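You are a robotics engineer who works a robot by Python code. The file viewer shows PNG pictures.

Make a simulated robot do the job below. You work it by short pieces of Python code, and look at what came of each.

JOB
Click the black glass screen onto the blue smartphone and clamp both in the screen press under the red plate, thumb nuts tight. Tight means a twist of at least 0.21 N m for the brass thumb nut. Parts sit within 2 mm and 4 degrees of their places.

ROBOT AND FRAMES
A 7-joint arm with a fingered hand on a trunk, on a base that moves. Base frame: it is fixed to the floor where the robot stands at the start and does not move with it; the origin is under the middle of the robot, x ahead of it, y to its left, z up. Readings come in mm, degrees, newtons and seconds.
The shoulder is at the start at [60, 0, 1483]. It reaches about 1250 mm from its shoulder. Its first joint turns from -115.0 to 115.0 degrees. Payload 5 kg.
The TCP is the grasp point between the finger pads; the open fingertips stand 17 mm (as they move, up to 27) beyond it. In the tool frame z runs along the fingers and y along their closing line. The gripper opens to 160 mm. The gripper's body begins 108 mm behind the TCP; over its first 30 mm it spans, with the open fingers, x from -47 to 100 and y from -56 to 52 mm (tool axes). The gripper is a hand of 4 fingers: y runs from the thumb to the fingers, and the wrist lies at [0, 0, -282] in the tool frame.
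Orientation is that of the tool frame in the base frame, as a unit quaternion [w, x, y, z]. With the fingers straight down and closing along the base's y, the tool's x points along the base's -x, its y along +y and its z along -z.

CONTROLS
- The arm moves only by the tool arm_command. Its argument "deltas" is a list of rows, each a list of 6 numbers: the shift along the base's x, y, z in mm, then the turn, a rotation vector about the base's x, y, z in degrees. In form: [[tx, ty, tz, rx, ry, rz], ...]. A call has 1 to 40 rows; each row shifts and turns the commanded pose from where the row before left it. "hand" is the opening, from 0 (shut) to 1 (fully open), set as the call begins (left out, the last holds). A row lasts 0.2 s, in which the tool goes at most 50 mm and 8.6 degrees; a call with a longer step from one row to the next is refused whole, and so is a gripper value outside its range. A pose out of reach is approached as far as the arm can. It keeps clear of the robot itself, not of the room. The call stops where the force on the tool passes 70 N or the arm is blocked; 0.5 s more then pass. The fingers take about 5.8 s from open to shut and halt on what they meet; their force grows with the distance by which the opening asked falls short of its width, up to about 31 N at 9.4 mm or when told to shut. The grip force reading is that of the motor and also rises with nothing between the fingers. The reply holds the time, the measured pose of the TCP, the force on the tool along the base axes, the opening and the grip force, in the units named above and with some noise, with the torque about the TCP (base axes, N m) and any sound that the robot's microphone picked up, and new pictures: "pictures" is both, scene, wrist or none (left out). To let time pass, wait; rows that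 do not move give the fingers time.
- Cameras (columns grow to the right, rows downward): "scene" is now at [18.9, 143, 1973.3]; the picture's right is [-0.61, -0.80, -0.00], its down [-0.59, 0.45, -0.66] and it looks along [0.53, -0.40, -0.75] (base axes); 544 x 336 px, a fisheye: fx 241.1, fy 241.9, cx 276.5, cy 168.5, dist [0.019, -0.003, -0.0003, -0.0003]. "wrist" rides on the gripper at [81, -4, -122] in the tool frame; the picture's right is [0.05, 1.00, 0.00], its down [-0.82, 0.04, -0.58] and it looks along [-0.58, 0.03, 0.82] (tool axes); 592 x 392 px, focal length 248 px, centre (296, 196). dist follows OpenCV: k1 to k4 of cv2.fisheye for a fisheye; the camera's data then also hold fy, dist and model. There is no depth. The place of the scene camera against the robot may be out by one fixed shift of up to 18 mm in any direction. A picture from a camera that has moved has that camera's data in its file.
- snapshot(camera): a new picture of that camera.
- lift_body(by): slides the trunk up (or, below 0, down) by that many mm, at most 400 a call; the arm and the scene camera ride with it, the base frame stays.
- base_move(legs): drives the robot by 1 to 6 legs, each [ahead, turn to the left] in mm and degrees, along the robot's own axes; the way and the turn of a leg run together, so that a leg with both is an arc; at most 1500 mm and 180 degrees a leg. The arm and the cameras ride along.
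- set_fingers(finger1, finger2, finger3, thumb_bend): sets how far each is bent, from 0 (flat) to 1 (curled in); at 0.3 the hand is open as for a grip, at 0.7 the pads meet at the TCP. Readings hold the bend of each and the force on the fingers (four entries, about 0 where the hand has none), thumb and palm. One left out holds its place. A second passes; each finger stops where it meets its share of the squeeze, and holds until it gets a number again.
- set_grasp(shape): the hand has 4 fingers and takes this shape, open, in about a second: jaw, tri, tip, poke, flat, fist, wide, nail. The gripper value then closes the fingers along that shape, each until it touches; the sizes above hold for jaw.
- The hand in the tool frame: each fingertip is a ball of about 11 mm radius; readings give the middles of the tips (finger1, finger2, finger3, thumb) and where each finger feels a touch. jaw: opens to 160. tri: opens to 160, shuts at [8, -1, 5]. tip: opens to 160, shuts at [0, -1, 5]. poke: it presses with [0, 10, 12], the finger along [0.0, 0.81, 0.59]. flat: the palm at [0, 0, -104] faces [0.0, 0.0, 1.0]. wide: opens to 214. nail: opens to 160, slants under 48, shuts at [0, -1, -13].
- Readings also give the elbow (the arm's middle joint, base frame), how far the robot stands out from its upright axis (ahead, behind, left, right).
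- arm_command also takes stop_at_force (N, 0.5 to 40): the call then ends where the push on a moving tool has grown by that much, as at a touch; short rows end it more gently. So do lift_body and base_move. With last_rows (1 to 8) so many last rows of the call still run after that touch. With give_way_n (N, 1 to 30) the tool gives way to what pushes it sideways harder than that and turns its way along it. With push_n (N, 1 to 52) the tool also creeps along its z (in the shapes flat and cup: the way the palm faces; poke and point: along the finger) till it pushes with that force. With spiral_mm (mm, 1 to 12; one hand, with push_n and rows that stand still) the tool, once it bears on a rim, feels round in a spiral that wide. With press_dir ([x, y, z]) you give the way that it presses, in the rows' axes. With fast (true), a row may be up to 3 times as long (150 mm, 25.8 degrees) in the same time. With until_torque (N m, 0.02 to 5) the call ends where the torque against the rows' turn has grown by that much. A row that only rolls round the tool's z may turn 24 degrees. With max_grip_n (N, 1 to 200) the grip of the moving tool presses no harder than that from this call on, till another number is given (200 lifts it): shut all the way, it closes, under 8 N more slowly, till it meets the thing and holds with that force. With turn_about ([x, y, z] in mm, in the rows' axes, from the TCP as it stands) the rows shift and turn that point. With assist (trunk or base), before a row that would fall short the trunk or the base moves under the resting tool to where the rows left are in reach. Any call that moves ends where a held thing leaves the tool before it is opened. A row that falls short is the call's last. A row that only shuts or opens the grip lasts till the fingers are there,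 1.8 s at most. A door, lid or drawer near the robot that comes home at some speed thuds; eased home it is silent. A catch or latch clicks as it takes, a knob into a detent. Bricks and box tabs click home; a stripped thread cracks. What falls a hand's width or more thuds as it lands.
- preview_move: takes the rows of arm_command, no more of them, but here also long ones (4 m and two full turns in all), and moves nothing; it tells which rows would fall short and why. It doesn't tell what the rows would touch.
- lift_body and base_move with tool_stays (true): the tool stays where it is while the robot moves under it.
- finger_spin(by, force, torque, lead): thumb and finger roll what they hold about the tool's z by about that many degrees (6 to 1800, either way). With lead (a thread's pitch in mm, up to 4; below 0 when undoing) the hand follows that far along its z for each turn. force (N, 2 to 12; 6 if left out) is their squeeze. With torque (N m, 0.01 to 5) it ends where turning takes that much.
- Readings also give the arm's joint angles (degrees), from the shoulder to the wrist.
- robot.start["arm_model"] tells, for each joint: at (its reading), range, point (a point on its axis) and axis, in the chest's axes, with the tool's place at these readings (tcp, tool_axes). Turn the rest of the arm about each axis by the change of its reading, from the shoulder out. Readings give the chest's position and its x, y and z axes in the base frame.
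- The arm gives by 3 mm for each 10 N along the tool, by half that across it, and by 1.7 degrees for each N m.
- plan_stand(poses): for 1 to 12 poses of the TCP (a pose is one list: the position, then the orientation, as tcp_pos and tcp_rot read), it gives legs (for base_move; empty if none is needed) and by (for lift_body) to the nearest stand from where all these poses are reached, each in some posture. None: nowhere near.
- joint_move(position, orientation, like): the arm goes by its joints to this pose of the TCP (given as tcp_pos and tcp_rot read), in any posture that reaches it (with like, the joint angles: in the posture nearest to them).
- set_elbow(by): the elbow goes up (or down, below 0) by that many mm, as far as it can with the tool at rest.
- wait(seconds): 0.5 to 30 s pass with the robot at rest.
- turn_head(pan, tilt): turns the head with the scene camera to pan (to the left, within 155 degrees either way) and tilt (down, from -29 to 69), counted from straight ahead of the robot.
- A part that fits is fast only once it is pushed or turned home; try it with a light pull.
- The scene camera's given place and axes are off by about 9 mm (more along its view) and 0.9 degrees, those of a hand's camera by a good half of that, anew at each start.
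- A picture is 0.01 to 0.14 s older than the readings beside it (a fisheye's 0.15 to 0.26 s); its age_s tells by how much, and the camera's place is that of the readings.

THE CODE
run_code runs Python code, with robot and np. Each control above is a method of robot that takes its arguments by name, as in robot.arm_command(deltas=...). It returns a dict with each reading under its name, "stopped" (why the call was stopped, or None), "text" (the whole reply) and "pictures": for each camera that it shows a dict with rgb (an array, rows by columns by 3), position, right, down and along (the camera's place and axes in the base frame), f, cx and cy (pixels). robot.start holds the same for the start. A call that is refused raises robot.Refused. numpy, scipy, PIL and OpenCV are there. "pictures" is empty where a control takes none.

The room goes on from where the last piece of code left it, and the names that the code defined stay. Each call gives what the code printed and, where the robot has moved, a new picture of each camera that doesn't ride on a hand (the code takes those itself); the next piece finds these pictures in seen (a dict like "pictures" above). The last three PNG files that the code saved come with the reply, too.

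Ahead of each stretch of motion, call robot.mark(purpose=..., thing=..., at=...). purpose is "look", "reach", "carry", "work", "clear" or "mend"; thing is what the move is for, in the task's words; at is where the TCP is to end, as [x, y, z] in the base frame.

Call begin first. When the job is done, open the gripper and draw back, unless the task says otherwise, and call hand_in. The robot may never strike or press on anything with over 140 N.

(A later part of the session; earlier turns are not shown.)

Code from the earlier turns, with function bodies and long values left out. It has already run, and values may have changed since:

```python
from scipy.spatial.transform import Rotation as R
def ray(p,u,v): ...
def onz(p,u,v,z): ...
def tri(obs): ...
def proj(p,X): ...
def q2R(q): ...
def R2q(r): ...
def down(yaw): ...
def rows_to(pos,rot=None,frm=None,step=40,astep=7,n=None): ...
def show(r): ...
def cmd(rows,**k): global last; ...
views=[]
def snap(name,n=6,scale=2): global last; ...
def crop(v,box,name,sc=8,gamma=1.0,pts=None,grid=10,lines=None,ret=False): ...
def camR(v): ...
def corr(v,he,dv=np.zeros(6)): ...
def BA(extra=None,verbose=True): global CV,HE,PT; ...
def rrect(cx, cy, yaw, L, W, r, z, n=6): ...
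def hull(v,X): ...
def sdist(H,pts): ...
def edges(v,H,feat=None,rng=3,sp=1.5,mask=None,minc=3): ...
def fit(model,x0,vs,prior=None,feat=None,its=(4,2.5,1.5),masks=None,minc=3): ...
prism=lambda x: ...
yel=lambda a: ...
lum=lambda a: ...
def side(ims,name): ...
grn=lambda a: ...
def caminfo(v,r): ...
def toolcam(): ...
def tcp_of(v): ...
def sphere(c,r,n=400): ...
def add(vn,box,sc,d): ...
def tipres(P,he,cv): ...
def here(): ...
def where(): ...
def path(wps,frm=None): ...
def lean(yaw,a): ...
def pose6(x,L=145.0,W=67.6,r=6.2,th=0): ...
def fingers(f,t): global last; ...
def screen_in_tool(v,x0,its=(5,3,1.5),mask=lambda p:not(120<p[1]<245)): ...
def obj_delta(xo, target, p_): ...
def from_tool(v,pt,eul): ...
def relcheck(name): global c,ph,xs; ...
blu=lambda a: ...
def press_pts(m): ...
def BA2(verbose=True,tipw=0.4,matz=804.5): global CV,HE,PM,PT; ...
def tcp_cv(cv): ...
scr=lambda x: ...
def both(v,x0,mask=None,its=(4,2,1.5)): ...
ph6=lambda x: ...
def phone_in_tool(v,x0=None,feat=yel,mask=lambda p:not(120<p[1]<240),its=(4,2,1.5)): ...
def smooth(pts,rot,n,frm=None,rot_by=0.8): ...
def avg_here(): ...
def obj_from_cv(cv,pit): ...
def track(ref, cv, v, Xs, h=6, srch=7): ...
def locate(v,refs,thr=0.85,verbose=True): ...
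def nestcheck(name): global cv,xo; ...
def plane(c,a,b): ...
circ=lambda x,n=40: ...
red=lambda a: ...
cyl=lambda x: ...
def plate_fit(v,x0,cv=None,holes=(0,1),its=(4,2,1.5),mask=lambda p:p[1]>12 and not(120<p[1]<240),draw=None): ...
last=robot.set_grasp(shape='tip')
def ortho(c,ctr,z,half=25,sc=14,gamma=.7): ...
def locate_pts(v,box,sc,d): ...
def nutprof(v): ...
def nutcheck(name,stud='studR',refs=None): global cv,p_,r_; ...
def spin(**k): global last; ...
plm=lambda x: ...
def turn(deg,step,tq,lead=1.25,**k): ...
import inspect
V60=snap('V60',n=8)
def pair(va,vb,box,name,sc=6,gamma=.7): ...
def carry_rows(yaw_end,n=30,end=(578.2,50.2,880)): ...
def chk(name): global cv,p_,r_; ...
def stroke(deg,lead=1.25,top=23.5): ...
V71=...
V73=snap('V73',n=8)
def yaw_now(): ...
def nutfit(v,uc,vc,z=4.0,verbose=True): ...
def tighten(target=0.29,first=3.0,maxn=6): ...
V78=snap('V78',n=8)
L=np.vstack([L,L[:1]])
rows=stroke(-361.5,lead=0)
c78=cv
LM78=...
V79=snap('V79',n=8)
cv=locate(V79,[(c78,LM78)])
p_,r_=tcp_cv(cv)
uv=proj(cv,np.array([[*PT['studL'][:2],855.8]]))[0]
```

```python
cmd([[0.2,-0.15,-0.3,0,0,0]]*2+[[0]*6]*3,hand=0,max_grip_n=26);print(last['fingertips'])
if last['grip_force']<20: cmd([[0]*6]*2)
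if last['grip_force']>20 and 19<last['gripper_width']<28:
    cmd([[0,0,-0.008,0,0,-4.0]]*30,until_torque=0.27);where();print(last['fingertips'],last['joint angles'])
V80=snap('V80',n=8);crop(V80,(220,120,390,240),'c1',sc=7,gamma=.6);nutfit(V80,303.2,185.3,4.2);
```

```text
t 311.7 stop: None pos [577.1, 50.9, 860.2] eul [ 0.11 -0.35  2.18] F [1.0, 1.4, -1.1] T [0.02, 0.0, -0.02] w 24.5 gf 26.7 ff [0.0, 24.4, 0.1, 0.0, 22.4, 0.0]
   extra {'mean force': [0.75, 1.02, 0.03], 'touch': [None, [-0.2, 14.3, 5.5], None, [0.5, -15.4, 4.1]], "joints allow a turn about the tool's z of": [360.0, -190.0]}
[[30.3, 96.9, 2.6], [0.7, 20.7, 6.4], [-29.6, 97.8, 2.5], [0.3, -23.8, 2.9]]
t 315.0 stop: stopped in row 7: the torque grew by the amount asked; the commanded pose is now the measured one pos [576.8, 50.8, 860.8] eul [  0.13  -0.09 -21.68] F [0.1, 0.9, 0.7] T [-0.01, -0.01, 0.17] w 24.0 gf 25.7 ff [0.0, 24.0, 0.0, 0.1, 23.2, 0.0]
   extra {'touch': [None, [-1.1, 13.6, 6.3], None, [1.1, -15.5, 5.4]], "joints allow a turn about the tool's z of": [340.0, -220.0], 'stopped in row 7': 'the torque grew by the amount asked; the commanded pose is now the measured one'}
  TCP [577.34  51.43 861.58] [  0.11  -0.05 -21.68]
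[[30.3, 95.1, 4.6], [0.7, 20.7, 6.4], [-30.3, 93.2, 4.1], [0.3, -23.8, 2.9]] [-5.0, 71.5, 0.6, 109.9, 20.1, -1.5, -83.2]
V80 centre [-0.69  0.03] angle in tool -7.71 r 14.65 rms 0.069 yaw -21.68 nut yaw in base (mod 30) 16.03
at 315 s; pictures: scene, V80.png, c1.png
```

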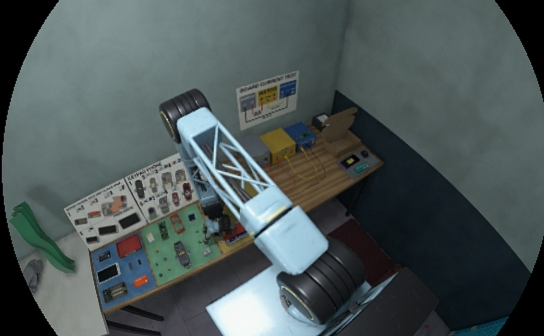

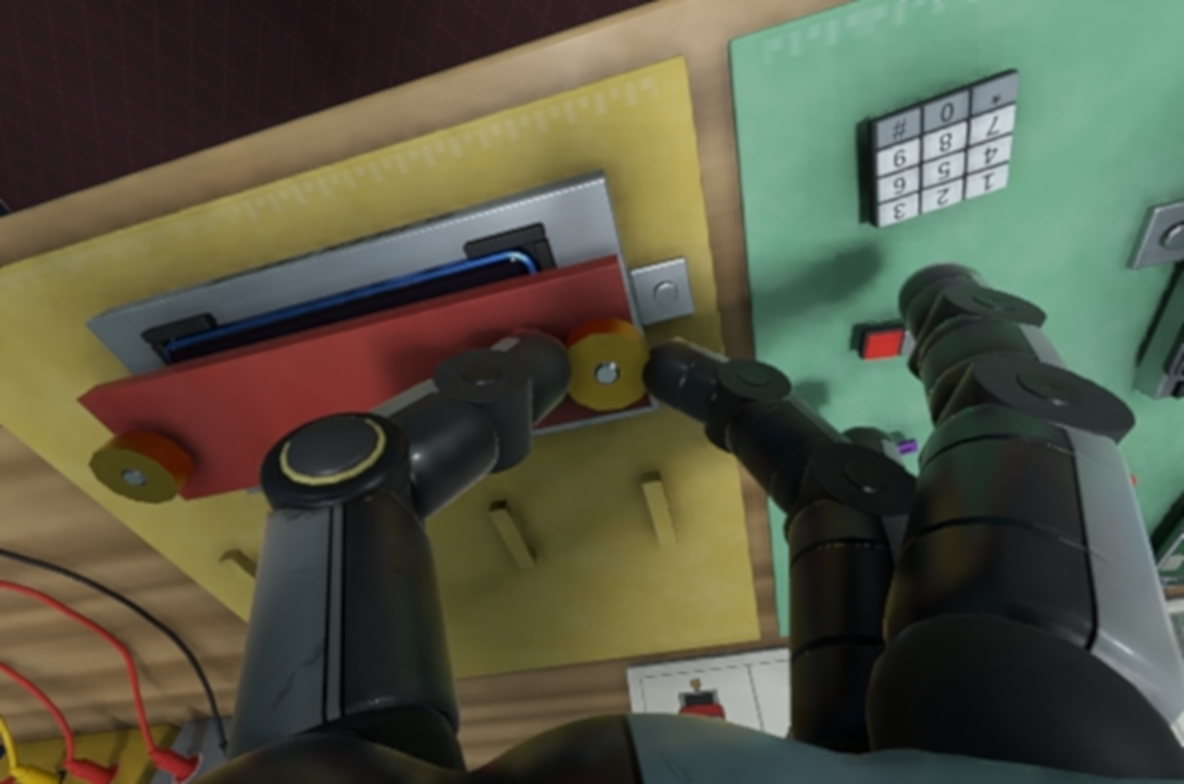

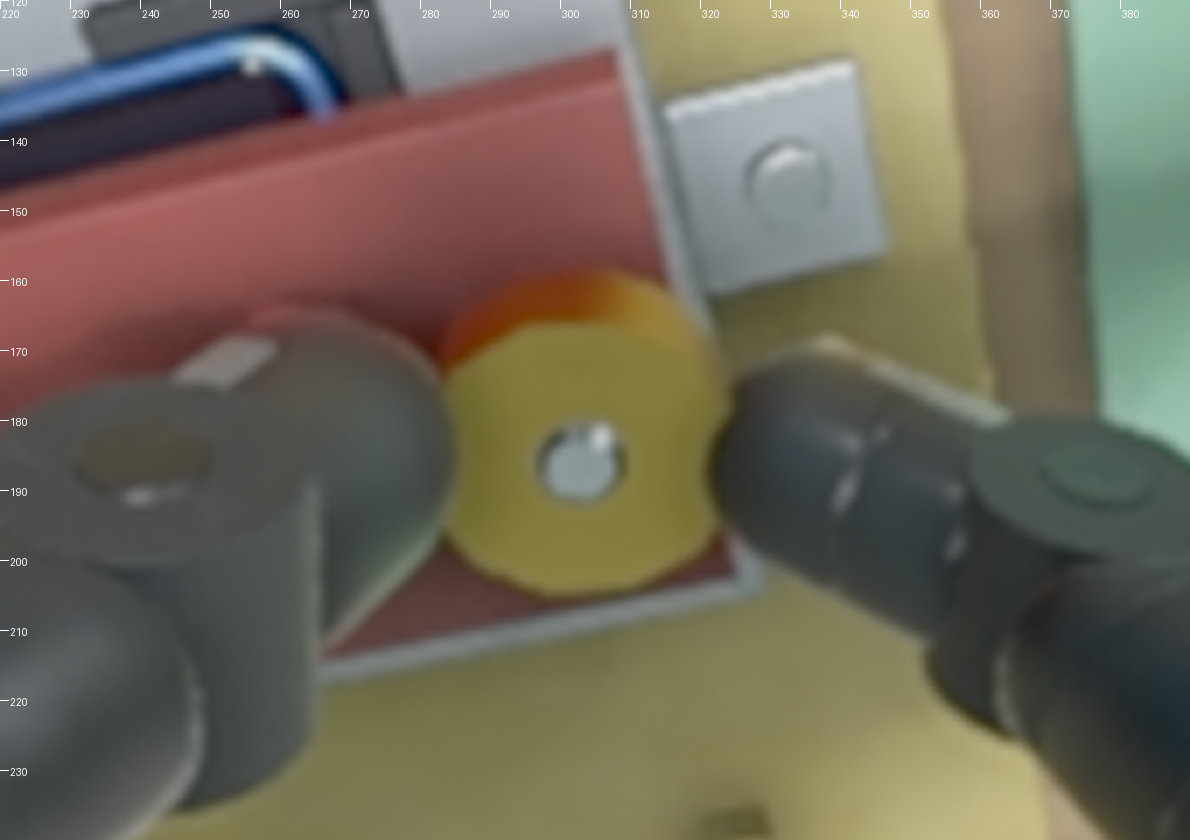

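```python
cmd([[0,0,0,0,0,-1.4]]*3,until_torque=0.33)
print(last['text'])
V81=snap('V81',n=8);crop(V81,(220,120,390,240),'c1',sc=7,gamma=.6);nutfit(V81,303.2,185.3,4.8);
```

```text
t 315.8 stop: None pos [576.8, 50.9, 860.9] eul [ -0.11  -0.03 -25.54] F [0.1, -0.2, -0.4] T [-0.05, 0.02, 0.27] w 24.0 gf 25.9 ff [0.1, 24.6, 0.1, 0.2, 25.0, 0.0]
   extra {'touch': [None, [-0.7, 14.2, 6.1], None, [1.3, -15.2, 5.4]], "joints allow a turn about the tool's z of": [340.0, -220.0]}
time: 315.8
tcp_pos: [576.8, 50.9, 860.9]
tcp_rot: [0.0, 0.221, 0.975, -0.001]
ft_force: [0.1, -0.2, -0.4]
ft_torque: [-0.05, 0.02, 0.27]
gripper_width: 24.0
grip_force: 25.9
shape: tip
bend: [0.27, 0.65, 0.27, 0.64]
finger forces: [0.1, 24.6, 0.1, 0.2, 25.0, 0.0]
fingertips: [[30.3, 95.1, 4.6], [0.7, 20.7, 6.4], [-30.3, 93.2, 4.1], [0.3, -23.8, 2.9]]
touch: [-, [-0.7, 14.2, 6.1], -, [1.3, -15.2, 5.4]]
joint angles: [-5.3, 71.5, 0.4, 109.8, 22.0, -1.3, -81.0]
elbow: [547.9, 41.6, 1601.6]
joints allow a turn about the tool's z of: [340.0, -220.0]
trunk travel left (down, up): [-838.0, 152.0]
robot x, y, heading: [0.5, 0.3, -0.1]
stands out: [661.0, 310.0, 350.0, 350.0]
chest position: [0.4, -0.5, 1486.9]
chest axes: [[1.0, 0.0, -0.0001], [0.0, 1.0, -0.0001], [0.0001, 0.0001, 1.0]]
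head pan, tilt: [-37.2, 48.4]
V81 centre [-1.14 -0.03] angle in tool -11.03 r 14.69 rms 0.08 yaw -25.61 nut yaw in base (mod 30) 15.43
at 316 s; pictures: scene, V81.png, c1.png
```

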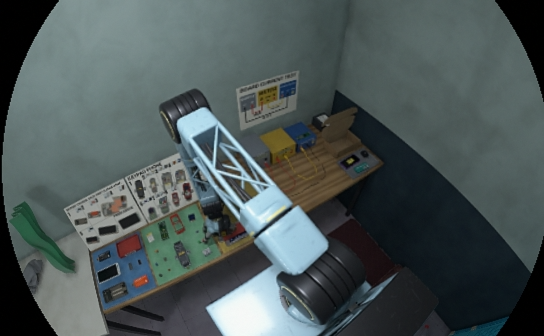

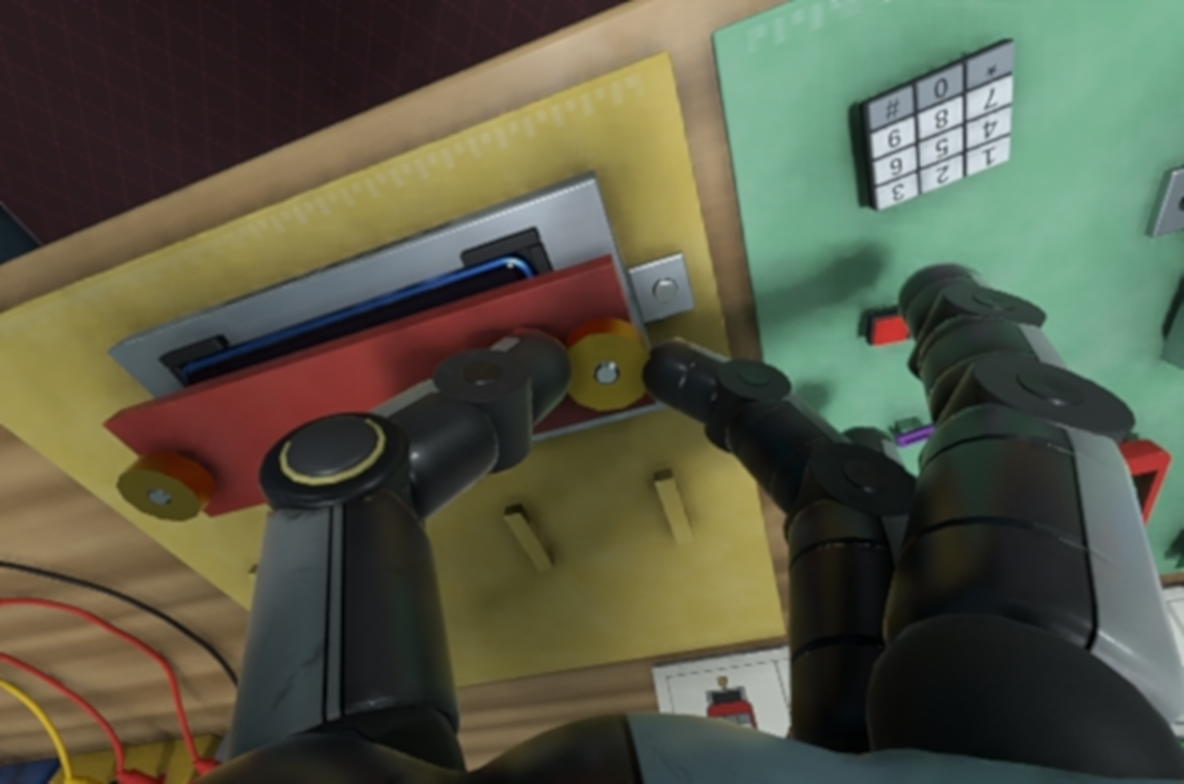

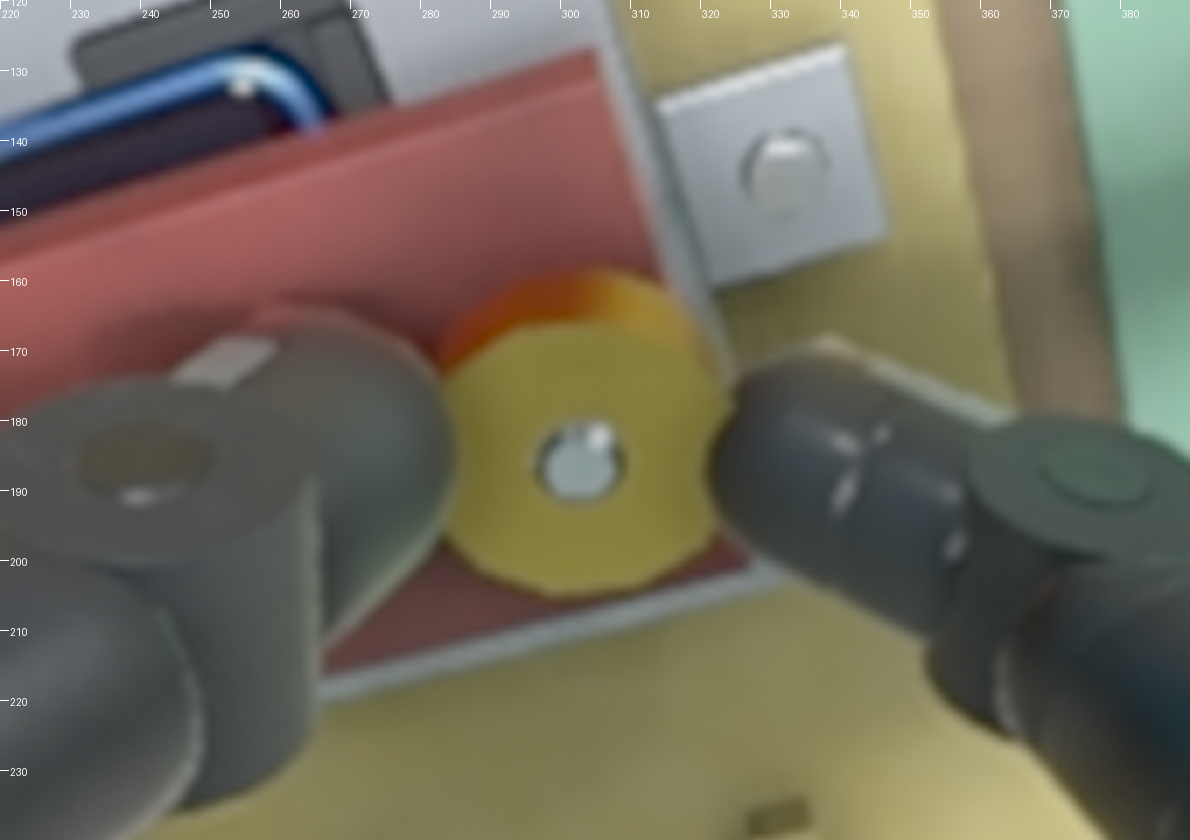

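```python
cmd([[0,0,0,0,0,-1.6]]*2,until_torque=0.25)
V82=snap('V82',n=8);nutfit(V82,303.2,185.3,4.8)
# measure the right nut's flats from here for the next grip
cv=locate(V82,[(c78,LM78)]);p_,r_=tcp_cv(cv);print(p_)
def gon(c,z,yaw,r=14.5/np.cos(np.pi/12)):
    a=np.radians(yaw+15+30*np.arange(13));return np.c_[c[0]+r*np.cos(a),c[1]+r*np.sin(a),np.full(13,z)]
uv=proj(cv,PT['studR'][None])[0]
crop(V82,(uv[0]-40,uv[1]-35,uv[0]+40,uv[1]+25),'c1',sc=12,gamma=.6,pts=proj(cv,gon(PT['studR'],856.1,29.6)))
```

```text
t 316.5 stop: None pos [576.6, 50.9, 861.0] eul [ -0.25   0.05 -28.71] F [0.3, 1.8, -0.5] T [0.01, 0.0, 0.33] w 23.9 gf 25.9 ff [0.0, 25.1, 0.1, 0.0, 23.4, 0.0]
   extra {'touch': [None, [-0.6, 13.4, 6.3], None, [0.9, -14.9, 5.3]], "joints allow a turn about the tool's z of": [340.0, -220.0]}
V82 centre [-1.17  0.23] angle in tool -11.73 r 14.72 rms 0.074 yaw -28.84 nut yaw in base (mod 30) 12.89
locate [-0.28 -0.46 -0.37  0.05  0.12  0.25] res [1.15 5.5  0.18 0.41 0.5  0.24]
[576.47  50.13 861.31]
at 316 s; pictures: scene, V82.png, c1.png
```

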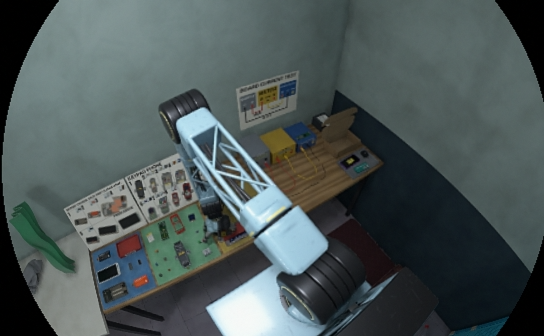

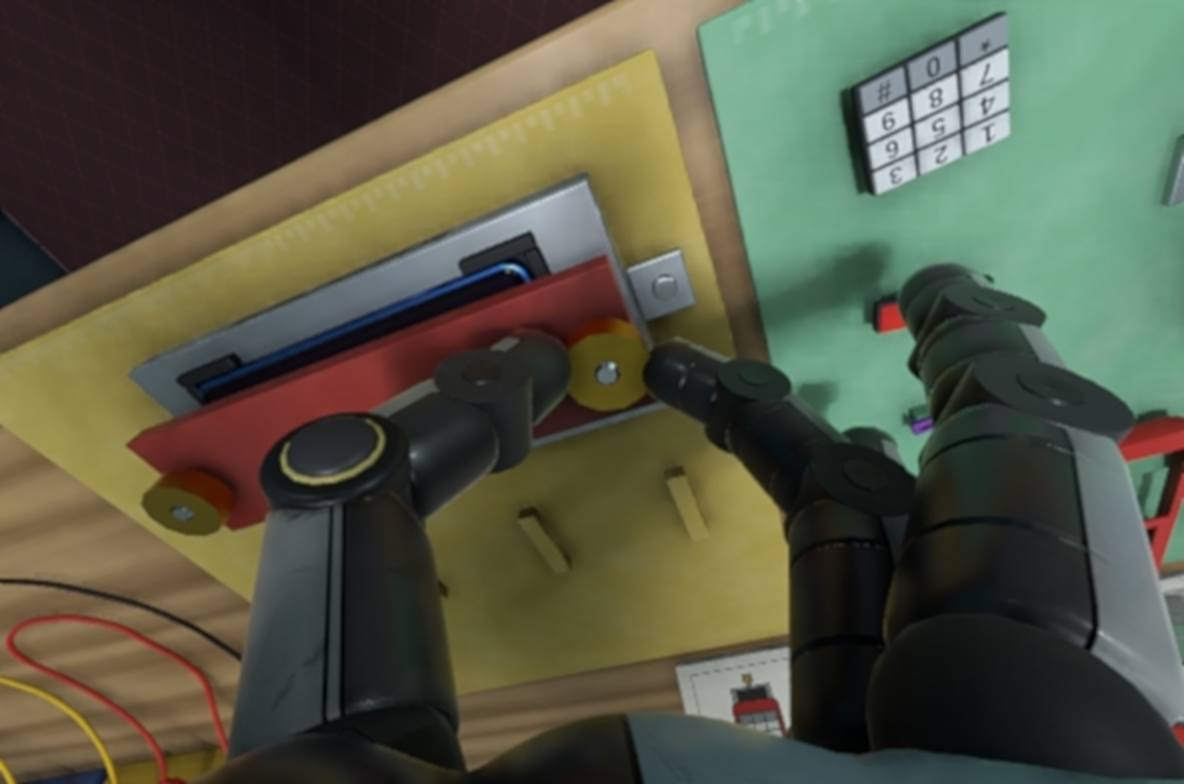

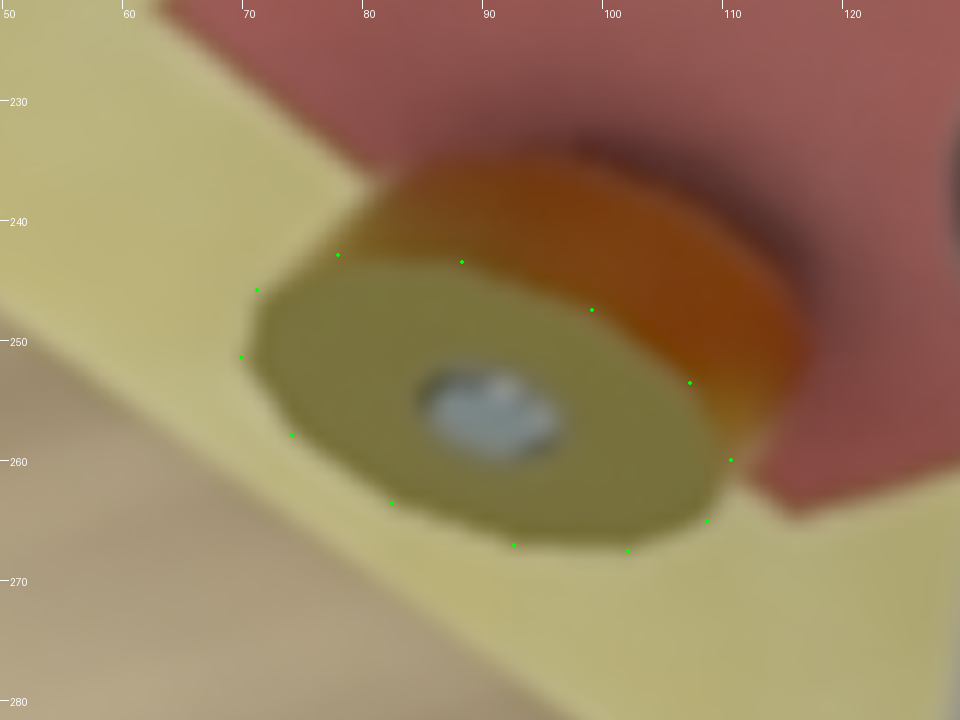

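```python
for v in (V60,V71,V73,V78,V79): print(v['name'],np.array(nutprof(v)).tolist())
robot.mark(purpose='clear',thing='second brass thumb nut',at=[577,48,882])
cmd([[0,0,0,0,0,0]],hand=0.26)
p1,r1=avg_here()
robot.mark(purpose='reach',thing='first brass thumb nut',at=[565.2,-133.4,860.2])
up=[[0,0,3,0,0,0],[0,0,8,0,0,0.5],[0,-1.0,10,0,0,1.5]]
p2=p1+np.sum(up,0)[:3];r2=R.from_euler('z',2,degrees=True)*r1
n=12
Y=np.array([8,18,24,26,26,25,22,16,10,5,2,0.5]);Y=Y/Y.sum()
Z=np.array([6,3,1,0,0,0,-0.5,-1,-2,-3.5,-5,-4.]);
tgt=np.array([565.2,-133.4,876.0]);Z[-3:]+= (tgt[2]-p2[2]-Z.sum())/3
W=np.array([3,5,6,6,6,6,6,6,5,4,2,0.5]);W=W/W.sum();rv=(down(30)*r2.inv()).as_rotvec(degrees=True)
rows=up+[list(map(float,np.r_[(tgt-p2)[:2]*Y[i],Z[i],rv*W[i]])) for i in range(n)]
print(p1+np.cumsum(np.array(rows)[:,:3],0))
cmd(rows);where();print(last['joint angles'])
V83=snap('V83',n=8);c_=corr(V83,HE)
crop(V83,(180,40,460,240),'c1',sc=4,gamma=.7,pts=proj(c_,np.array(list(PT.values()))))
```

```text
V60 [[152.4, 0.5], [157.4, 0.6], [164.4, 0.9], [182.0, 1.3], [189.3, 2.0], [197.2, 0.4], [203.3, 3.3], [207.3, 2.7]]
V71 [[152.7, 0.6], [158.3, 1.0], [165.3, 2.4], [181.8, 3.3], [189.5, 5.0], [191.8, 2.8], [204.9, 0.6]]
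V73 [[156.2, 0.4], [160.2, 1.2], [167.9, 2.0], [182.5, 1.3], [184.7, 3.0], [192.3, 3.0], [200.9, 0.5], [206.1, 4.9]]
V78 [[153.2, 0.7], [158.5, 0.8], [165.4, 2.2], [180.4, 1.8], [182.8, 3.4], [190.3, 3.2], [204.3, 2.7], [206.9, 4.0], [209.3, 1.1]]
V79 [[152.4, 0.6], [158.7, 0.8], [165.9, 2.4], [180.5, 1.7], [183.2, 3.4], [190.3, 3.2], [204.0, 3.1], [206.7, 3.9], [209.1, 1.2]]
t 318.1 stop: None pos [577.0, 50.7, 859.6] eul [ -0.25   0.05 -29.43] F [0.8, -0.8, 0.5] T [0.01, 0.0, -0.01] w 41.0 gf 0.0 ff [0.0, 0.1, 0.0, 0.0, 0.1, 0.1]
   extra {'mean force': [0.44, 0.72, 0.25], "joints allow a turn about the tool's z of": [340.0, -220.0], 'heard': 'pop'}
[[ 576.76   50.65  863.96]
 [ 576.76   50.65  871.96]
 [ 576.76   49.65  881.96]
 [ 576.25   41.63  887.96]
 [ 575.11   23.57  890.96]
 [ 573.59   -0.5   891.96]
 [ 571.94  -26.58  891.96]
 [ 570.3   -52.66  891.96]
 [ 568.71  -77.73  891.96]
 [ 567.32  -99.8   891.46]
 [ 566.31 -115.85  890.46]
 [ 565.67 -125.88  888.46]
 [ 565.36 -130.89  884.97]
 [ 565.23 -132.9   879.99]
 [ 565.2  -133.4   876.  ]]
t 321.5 stop: None pos [567.1, -132.9, 874.3] eul [ 0.16 -0.28 29.91] F [-0.5, 0.0, 0.0] T [0.0, 0.0, 0.02] w 41.0 gf 0.1 ff [0.1, 0.0, 0.0, 0.1, 0.0, 0.0]
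   extra {"joints allow a turn about the tool's z of": [360.0, -200.0]}
  TCP [ 564.5  -132.97  875.64] [ 0.07 -0.24 29.96]
[14.9, 69.8, 0.0, 110.7, -19.6, -0.7, -115.2]
at 322 s; pictures: scene, V83.png, c1.png
```

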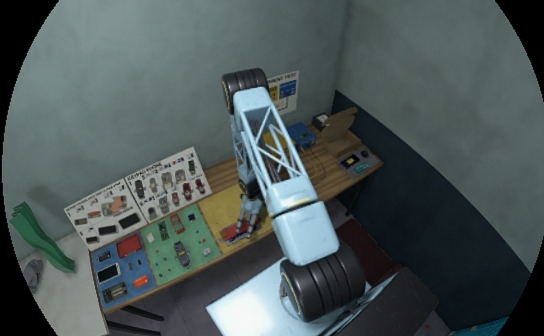

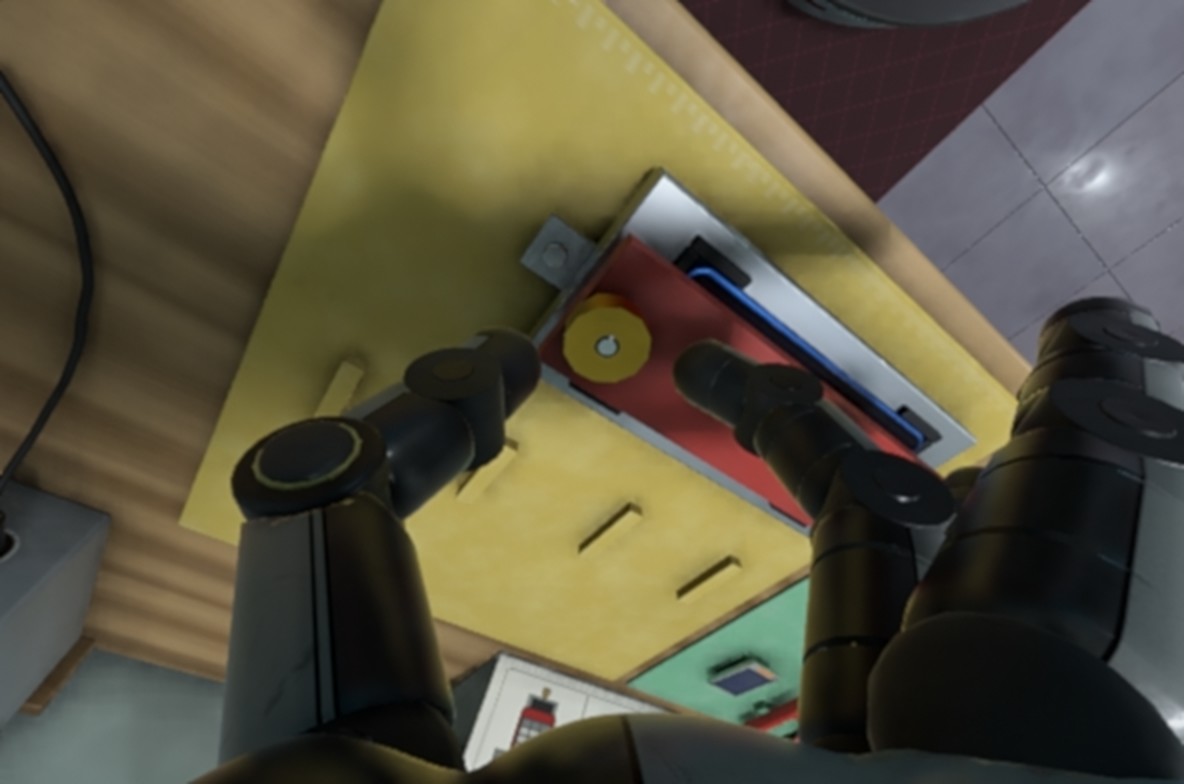

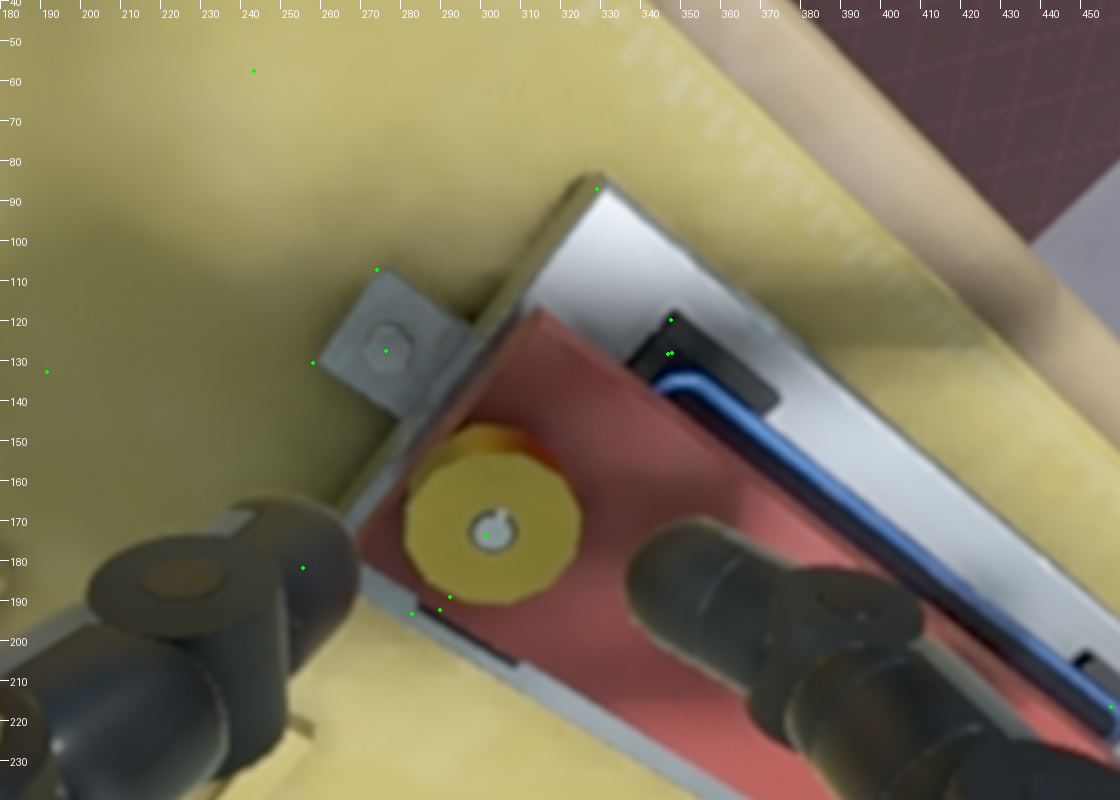

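```python
print(last['text'])
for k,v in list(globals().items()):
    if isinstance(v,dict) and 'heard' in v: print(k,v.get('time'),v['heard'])
for v in views:
    if 'rd' in v and 'heard' in v['rd']: print(v['name'],v['rd']['time'],v['rd']['heard'])
print([(v['name'],v['rd']['time'] if 'rd' in v else None) for v in views])
V84=snap('V84',n=16)
crop(V84,(320,105,400,165),'c1',sc=14,gamma=.5)
crop(V84,(420,180,500,245),'c2',sc=14,gamma=.5)
im=np.mean([robot.snapshot(camera='scene')['pictures']['scene']['rgb'].astype(float) for i in range(10)],0)
crop(dict(rgb=im),(200,190,290,260),'c3',sc=12)
```

```text
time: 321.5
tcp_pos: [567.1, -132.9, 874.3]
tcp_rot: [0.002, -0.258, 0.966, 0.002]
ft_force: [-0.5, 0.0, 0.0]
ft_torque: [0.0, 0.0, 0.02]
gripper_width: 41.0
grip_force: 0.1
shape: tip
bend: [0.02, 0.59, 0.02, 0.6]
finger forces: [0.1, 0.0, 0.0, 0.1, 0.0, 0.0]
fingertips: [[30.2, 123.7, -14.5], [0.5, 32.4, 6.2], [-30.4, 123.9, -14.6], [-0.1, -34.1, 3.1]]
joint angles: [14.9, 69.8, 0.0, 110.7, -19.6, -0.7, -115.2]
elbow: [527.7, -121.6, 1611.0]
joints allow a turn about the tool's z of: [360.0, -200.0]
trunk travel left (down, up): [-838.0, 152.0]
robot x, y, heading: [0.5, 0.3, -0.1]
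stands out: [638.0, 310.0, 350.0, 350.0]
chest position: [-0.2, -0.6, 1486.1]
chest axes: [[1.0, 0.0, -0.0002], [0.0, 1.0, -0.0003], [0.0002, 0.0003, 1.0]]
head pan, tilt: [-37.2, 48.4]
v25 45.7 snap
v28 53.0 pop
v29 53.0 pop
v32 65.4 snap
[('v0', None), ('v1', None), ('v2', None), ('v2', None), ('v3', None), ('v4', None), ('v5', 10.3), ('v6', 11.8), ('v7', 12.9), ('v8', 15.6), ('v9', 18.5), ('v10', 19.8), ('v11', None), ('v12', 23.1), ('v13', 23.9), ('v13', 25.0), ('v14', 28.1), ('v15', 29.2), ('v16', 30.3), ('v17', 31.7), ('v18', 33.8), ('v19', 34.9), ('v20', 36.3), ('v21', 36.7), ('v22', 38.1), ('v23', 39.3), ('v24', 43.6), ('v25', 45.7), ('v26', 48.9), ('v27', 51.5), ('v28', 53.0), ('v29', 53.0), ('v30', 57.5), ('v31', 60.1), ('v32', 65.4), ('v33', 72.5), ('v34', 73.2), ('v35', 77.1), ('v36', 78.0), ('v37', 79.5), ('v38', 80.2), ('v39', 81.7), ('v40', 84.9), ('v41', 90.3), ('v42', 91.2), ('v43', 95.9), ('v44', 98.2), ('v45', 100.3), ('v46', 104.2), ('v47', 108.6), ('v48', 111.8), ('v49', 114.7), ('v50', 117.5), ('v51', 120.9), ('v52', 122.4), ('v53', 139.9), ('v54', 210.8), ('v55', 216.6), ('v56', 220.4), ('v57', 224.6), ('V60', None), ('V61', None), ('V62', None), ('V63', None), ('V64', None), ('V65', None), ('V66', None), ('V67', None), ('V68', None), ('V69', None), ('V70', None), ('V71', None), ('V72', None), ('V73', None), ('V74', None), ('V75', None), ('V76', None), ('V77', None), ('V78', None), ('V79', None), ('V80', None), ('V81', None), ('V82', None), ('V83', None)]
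at 322 s; pictures: c1.png, c2.png, c3.png
```

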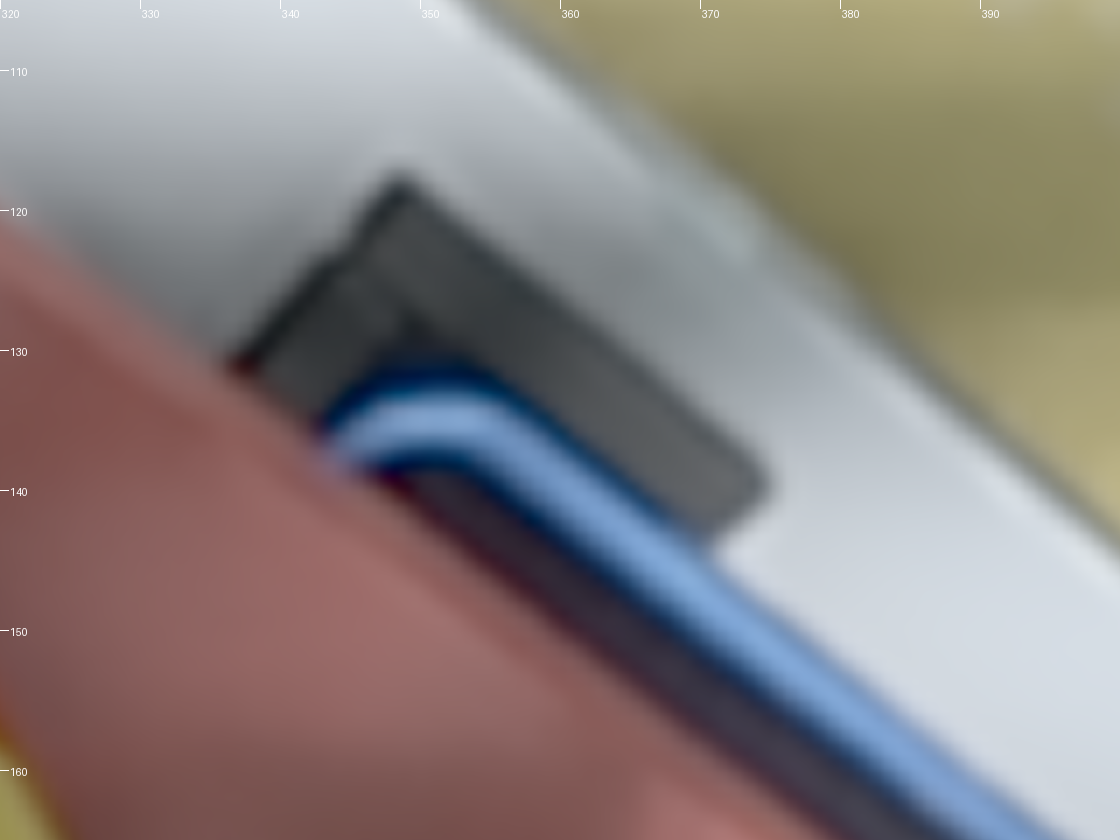

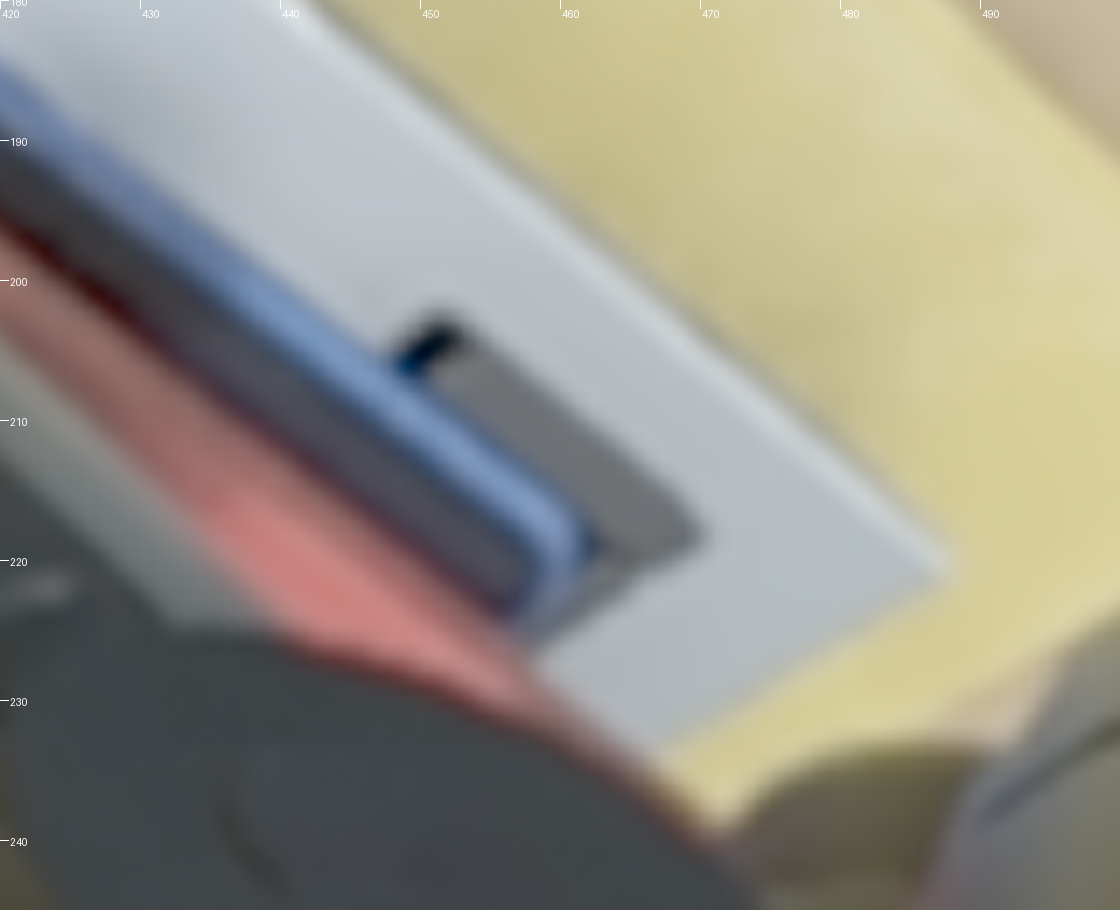

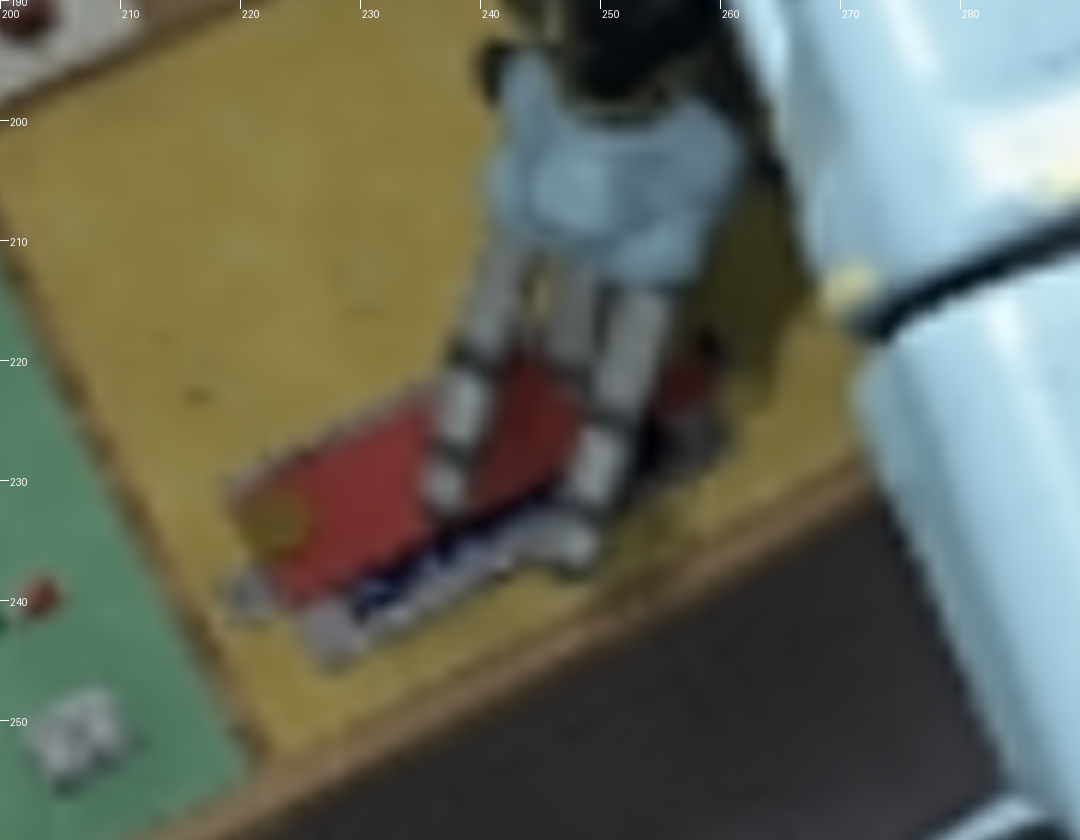

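```python
crop(V84,(250,75,380,220),'c1',sc=8,gamma=.6)
c84=locate_pts(V84,(0,0),1,{'prNR':(331.3,86.0),'tabNR':(276.2,106.5),'tabFR':(260.0,129.7),'gNR':(349.3,118.7),'gNL':(470.6,217.9),'prNL':(488.2,220.6),'gFR':(284.7,192.8)})
p_,r_=tcp_cv(c84);print(p_,'stud in tool',r_.inv().apply(PT['studR']-p_))
L=plm([571.3,-41.6,841.4,0,0,-4]);L=np.vstack([L,L[:1]])
crop(V84,(250,75,500,280),'c2',sc=5,gamma=.6,lines=[proj(c84,L)],pts=proj(c84,np.array(list(PT.values()))),grid=20)
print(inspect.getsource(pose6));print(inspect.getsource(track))
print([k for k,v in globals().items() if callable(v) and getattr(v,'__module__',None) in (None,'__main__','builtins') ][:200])
```

```text
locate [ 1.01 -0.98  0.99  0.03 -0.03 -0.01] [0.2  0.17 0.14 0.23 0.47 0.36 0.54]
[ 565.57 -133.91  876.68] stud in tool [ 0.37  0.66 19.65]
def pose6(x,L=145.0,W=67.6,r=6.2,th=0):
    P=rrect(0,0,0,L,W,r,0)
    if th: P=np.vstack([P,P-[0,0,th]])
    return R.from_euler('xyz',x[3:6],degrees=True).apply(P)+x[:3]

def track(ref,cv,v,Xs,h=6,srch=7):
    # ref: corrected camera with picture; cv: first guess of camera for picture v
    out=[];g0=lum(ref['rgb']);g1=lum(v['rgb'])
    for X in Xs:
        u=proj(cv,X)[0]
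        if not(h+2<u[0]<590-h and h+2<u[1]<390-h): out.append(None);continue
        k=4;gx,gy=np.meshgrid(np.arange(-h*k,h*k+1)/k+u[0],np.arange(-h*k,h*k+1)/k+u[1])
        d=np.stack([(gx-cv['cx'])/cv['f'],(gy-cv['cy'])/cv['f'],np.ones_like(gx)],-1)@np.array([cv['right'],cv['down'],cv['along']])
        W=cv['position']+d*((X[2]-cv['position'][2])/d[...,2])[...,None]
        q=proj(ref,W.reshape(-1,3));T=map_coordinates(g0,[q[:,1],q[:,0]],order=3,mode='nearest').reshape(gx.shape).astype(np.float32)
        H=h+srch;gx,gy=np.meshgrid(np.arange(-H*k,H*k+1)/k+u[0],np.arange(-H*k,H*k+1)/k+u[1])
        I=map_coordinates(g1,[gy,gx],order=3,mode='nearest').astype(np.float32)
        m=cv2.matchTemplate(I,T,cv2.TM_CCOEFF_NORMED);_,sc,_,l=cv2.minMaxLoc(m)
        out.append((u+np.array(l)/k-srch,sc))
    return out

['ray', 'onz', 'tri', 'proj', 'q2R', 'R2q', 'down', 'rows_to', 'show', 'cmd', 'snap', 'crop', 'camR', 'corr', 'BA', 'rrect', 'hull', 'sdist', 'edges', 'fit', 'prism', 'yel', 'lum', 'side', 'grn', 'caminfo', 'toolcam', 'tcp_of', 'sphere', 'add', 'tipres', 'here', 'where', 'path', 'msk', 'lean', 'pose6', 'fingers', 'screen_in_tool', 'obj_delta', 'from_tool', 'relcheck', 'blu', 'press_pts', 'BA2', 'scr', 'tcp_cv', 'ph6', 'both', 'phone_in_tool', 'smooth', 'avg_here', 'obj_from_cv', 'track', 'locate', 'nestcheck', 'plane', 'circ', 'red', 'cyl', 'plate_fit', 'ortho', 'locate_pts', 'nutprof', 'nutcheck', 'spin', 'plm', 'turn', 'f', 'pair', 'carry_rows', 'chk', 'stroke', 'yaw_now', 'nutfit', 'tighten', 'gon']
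at 322 s; pictures: c1.png, c2.png
```

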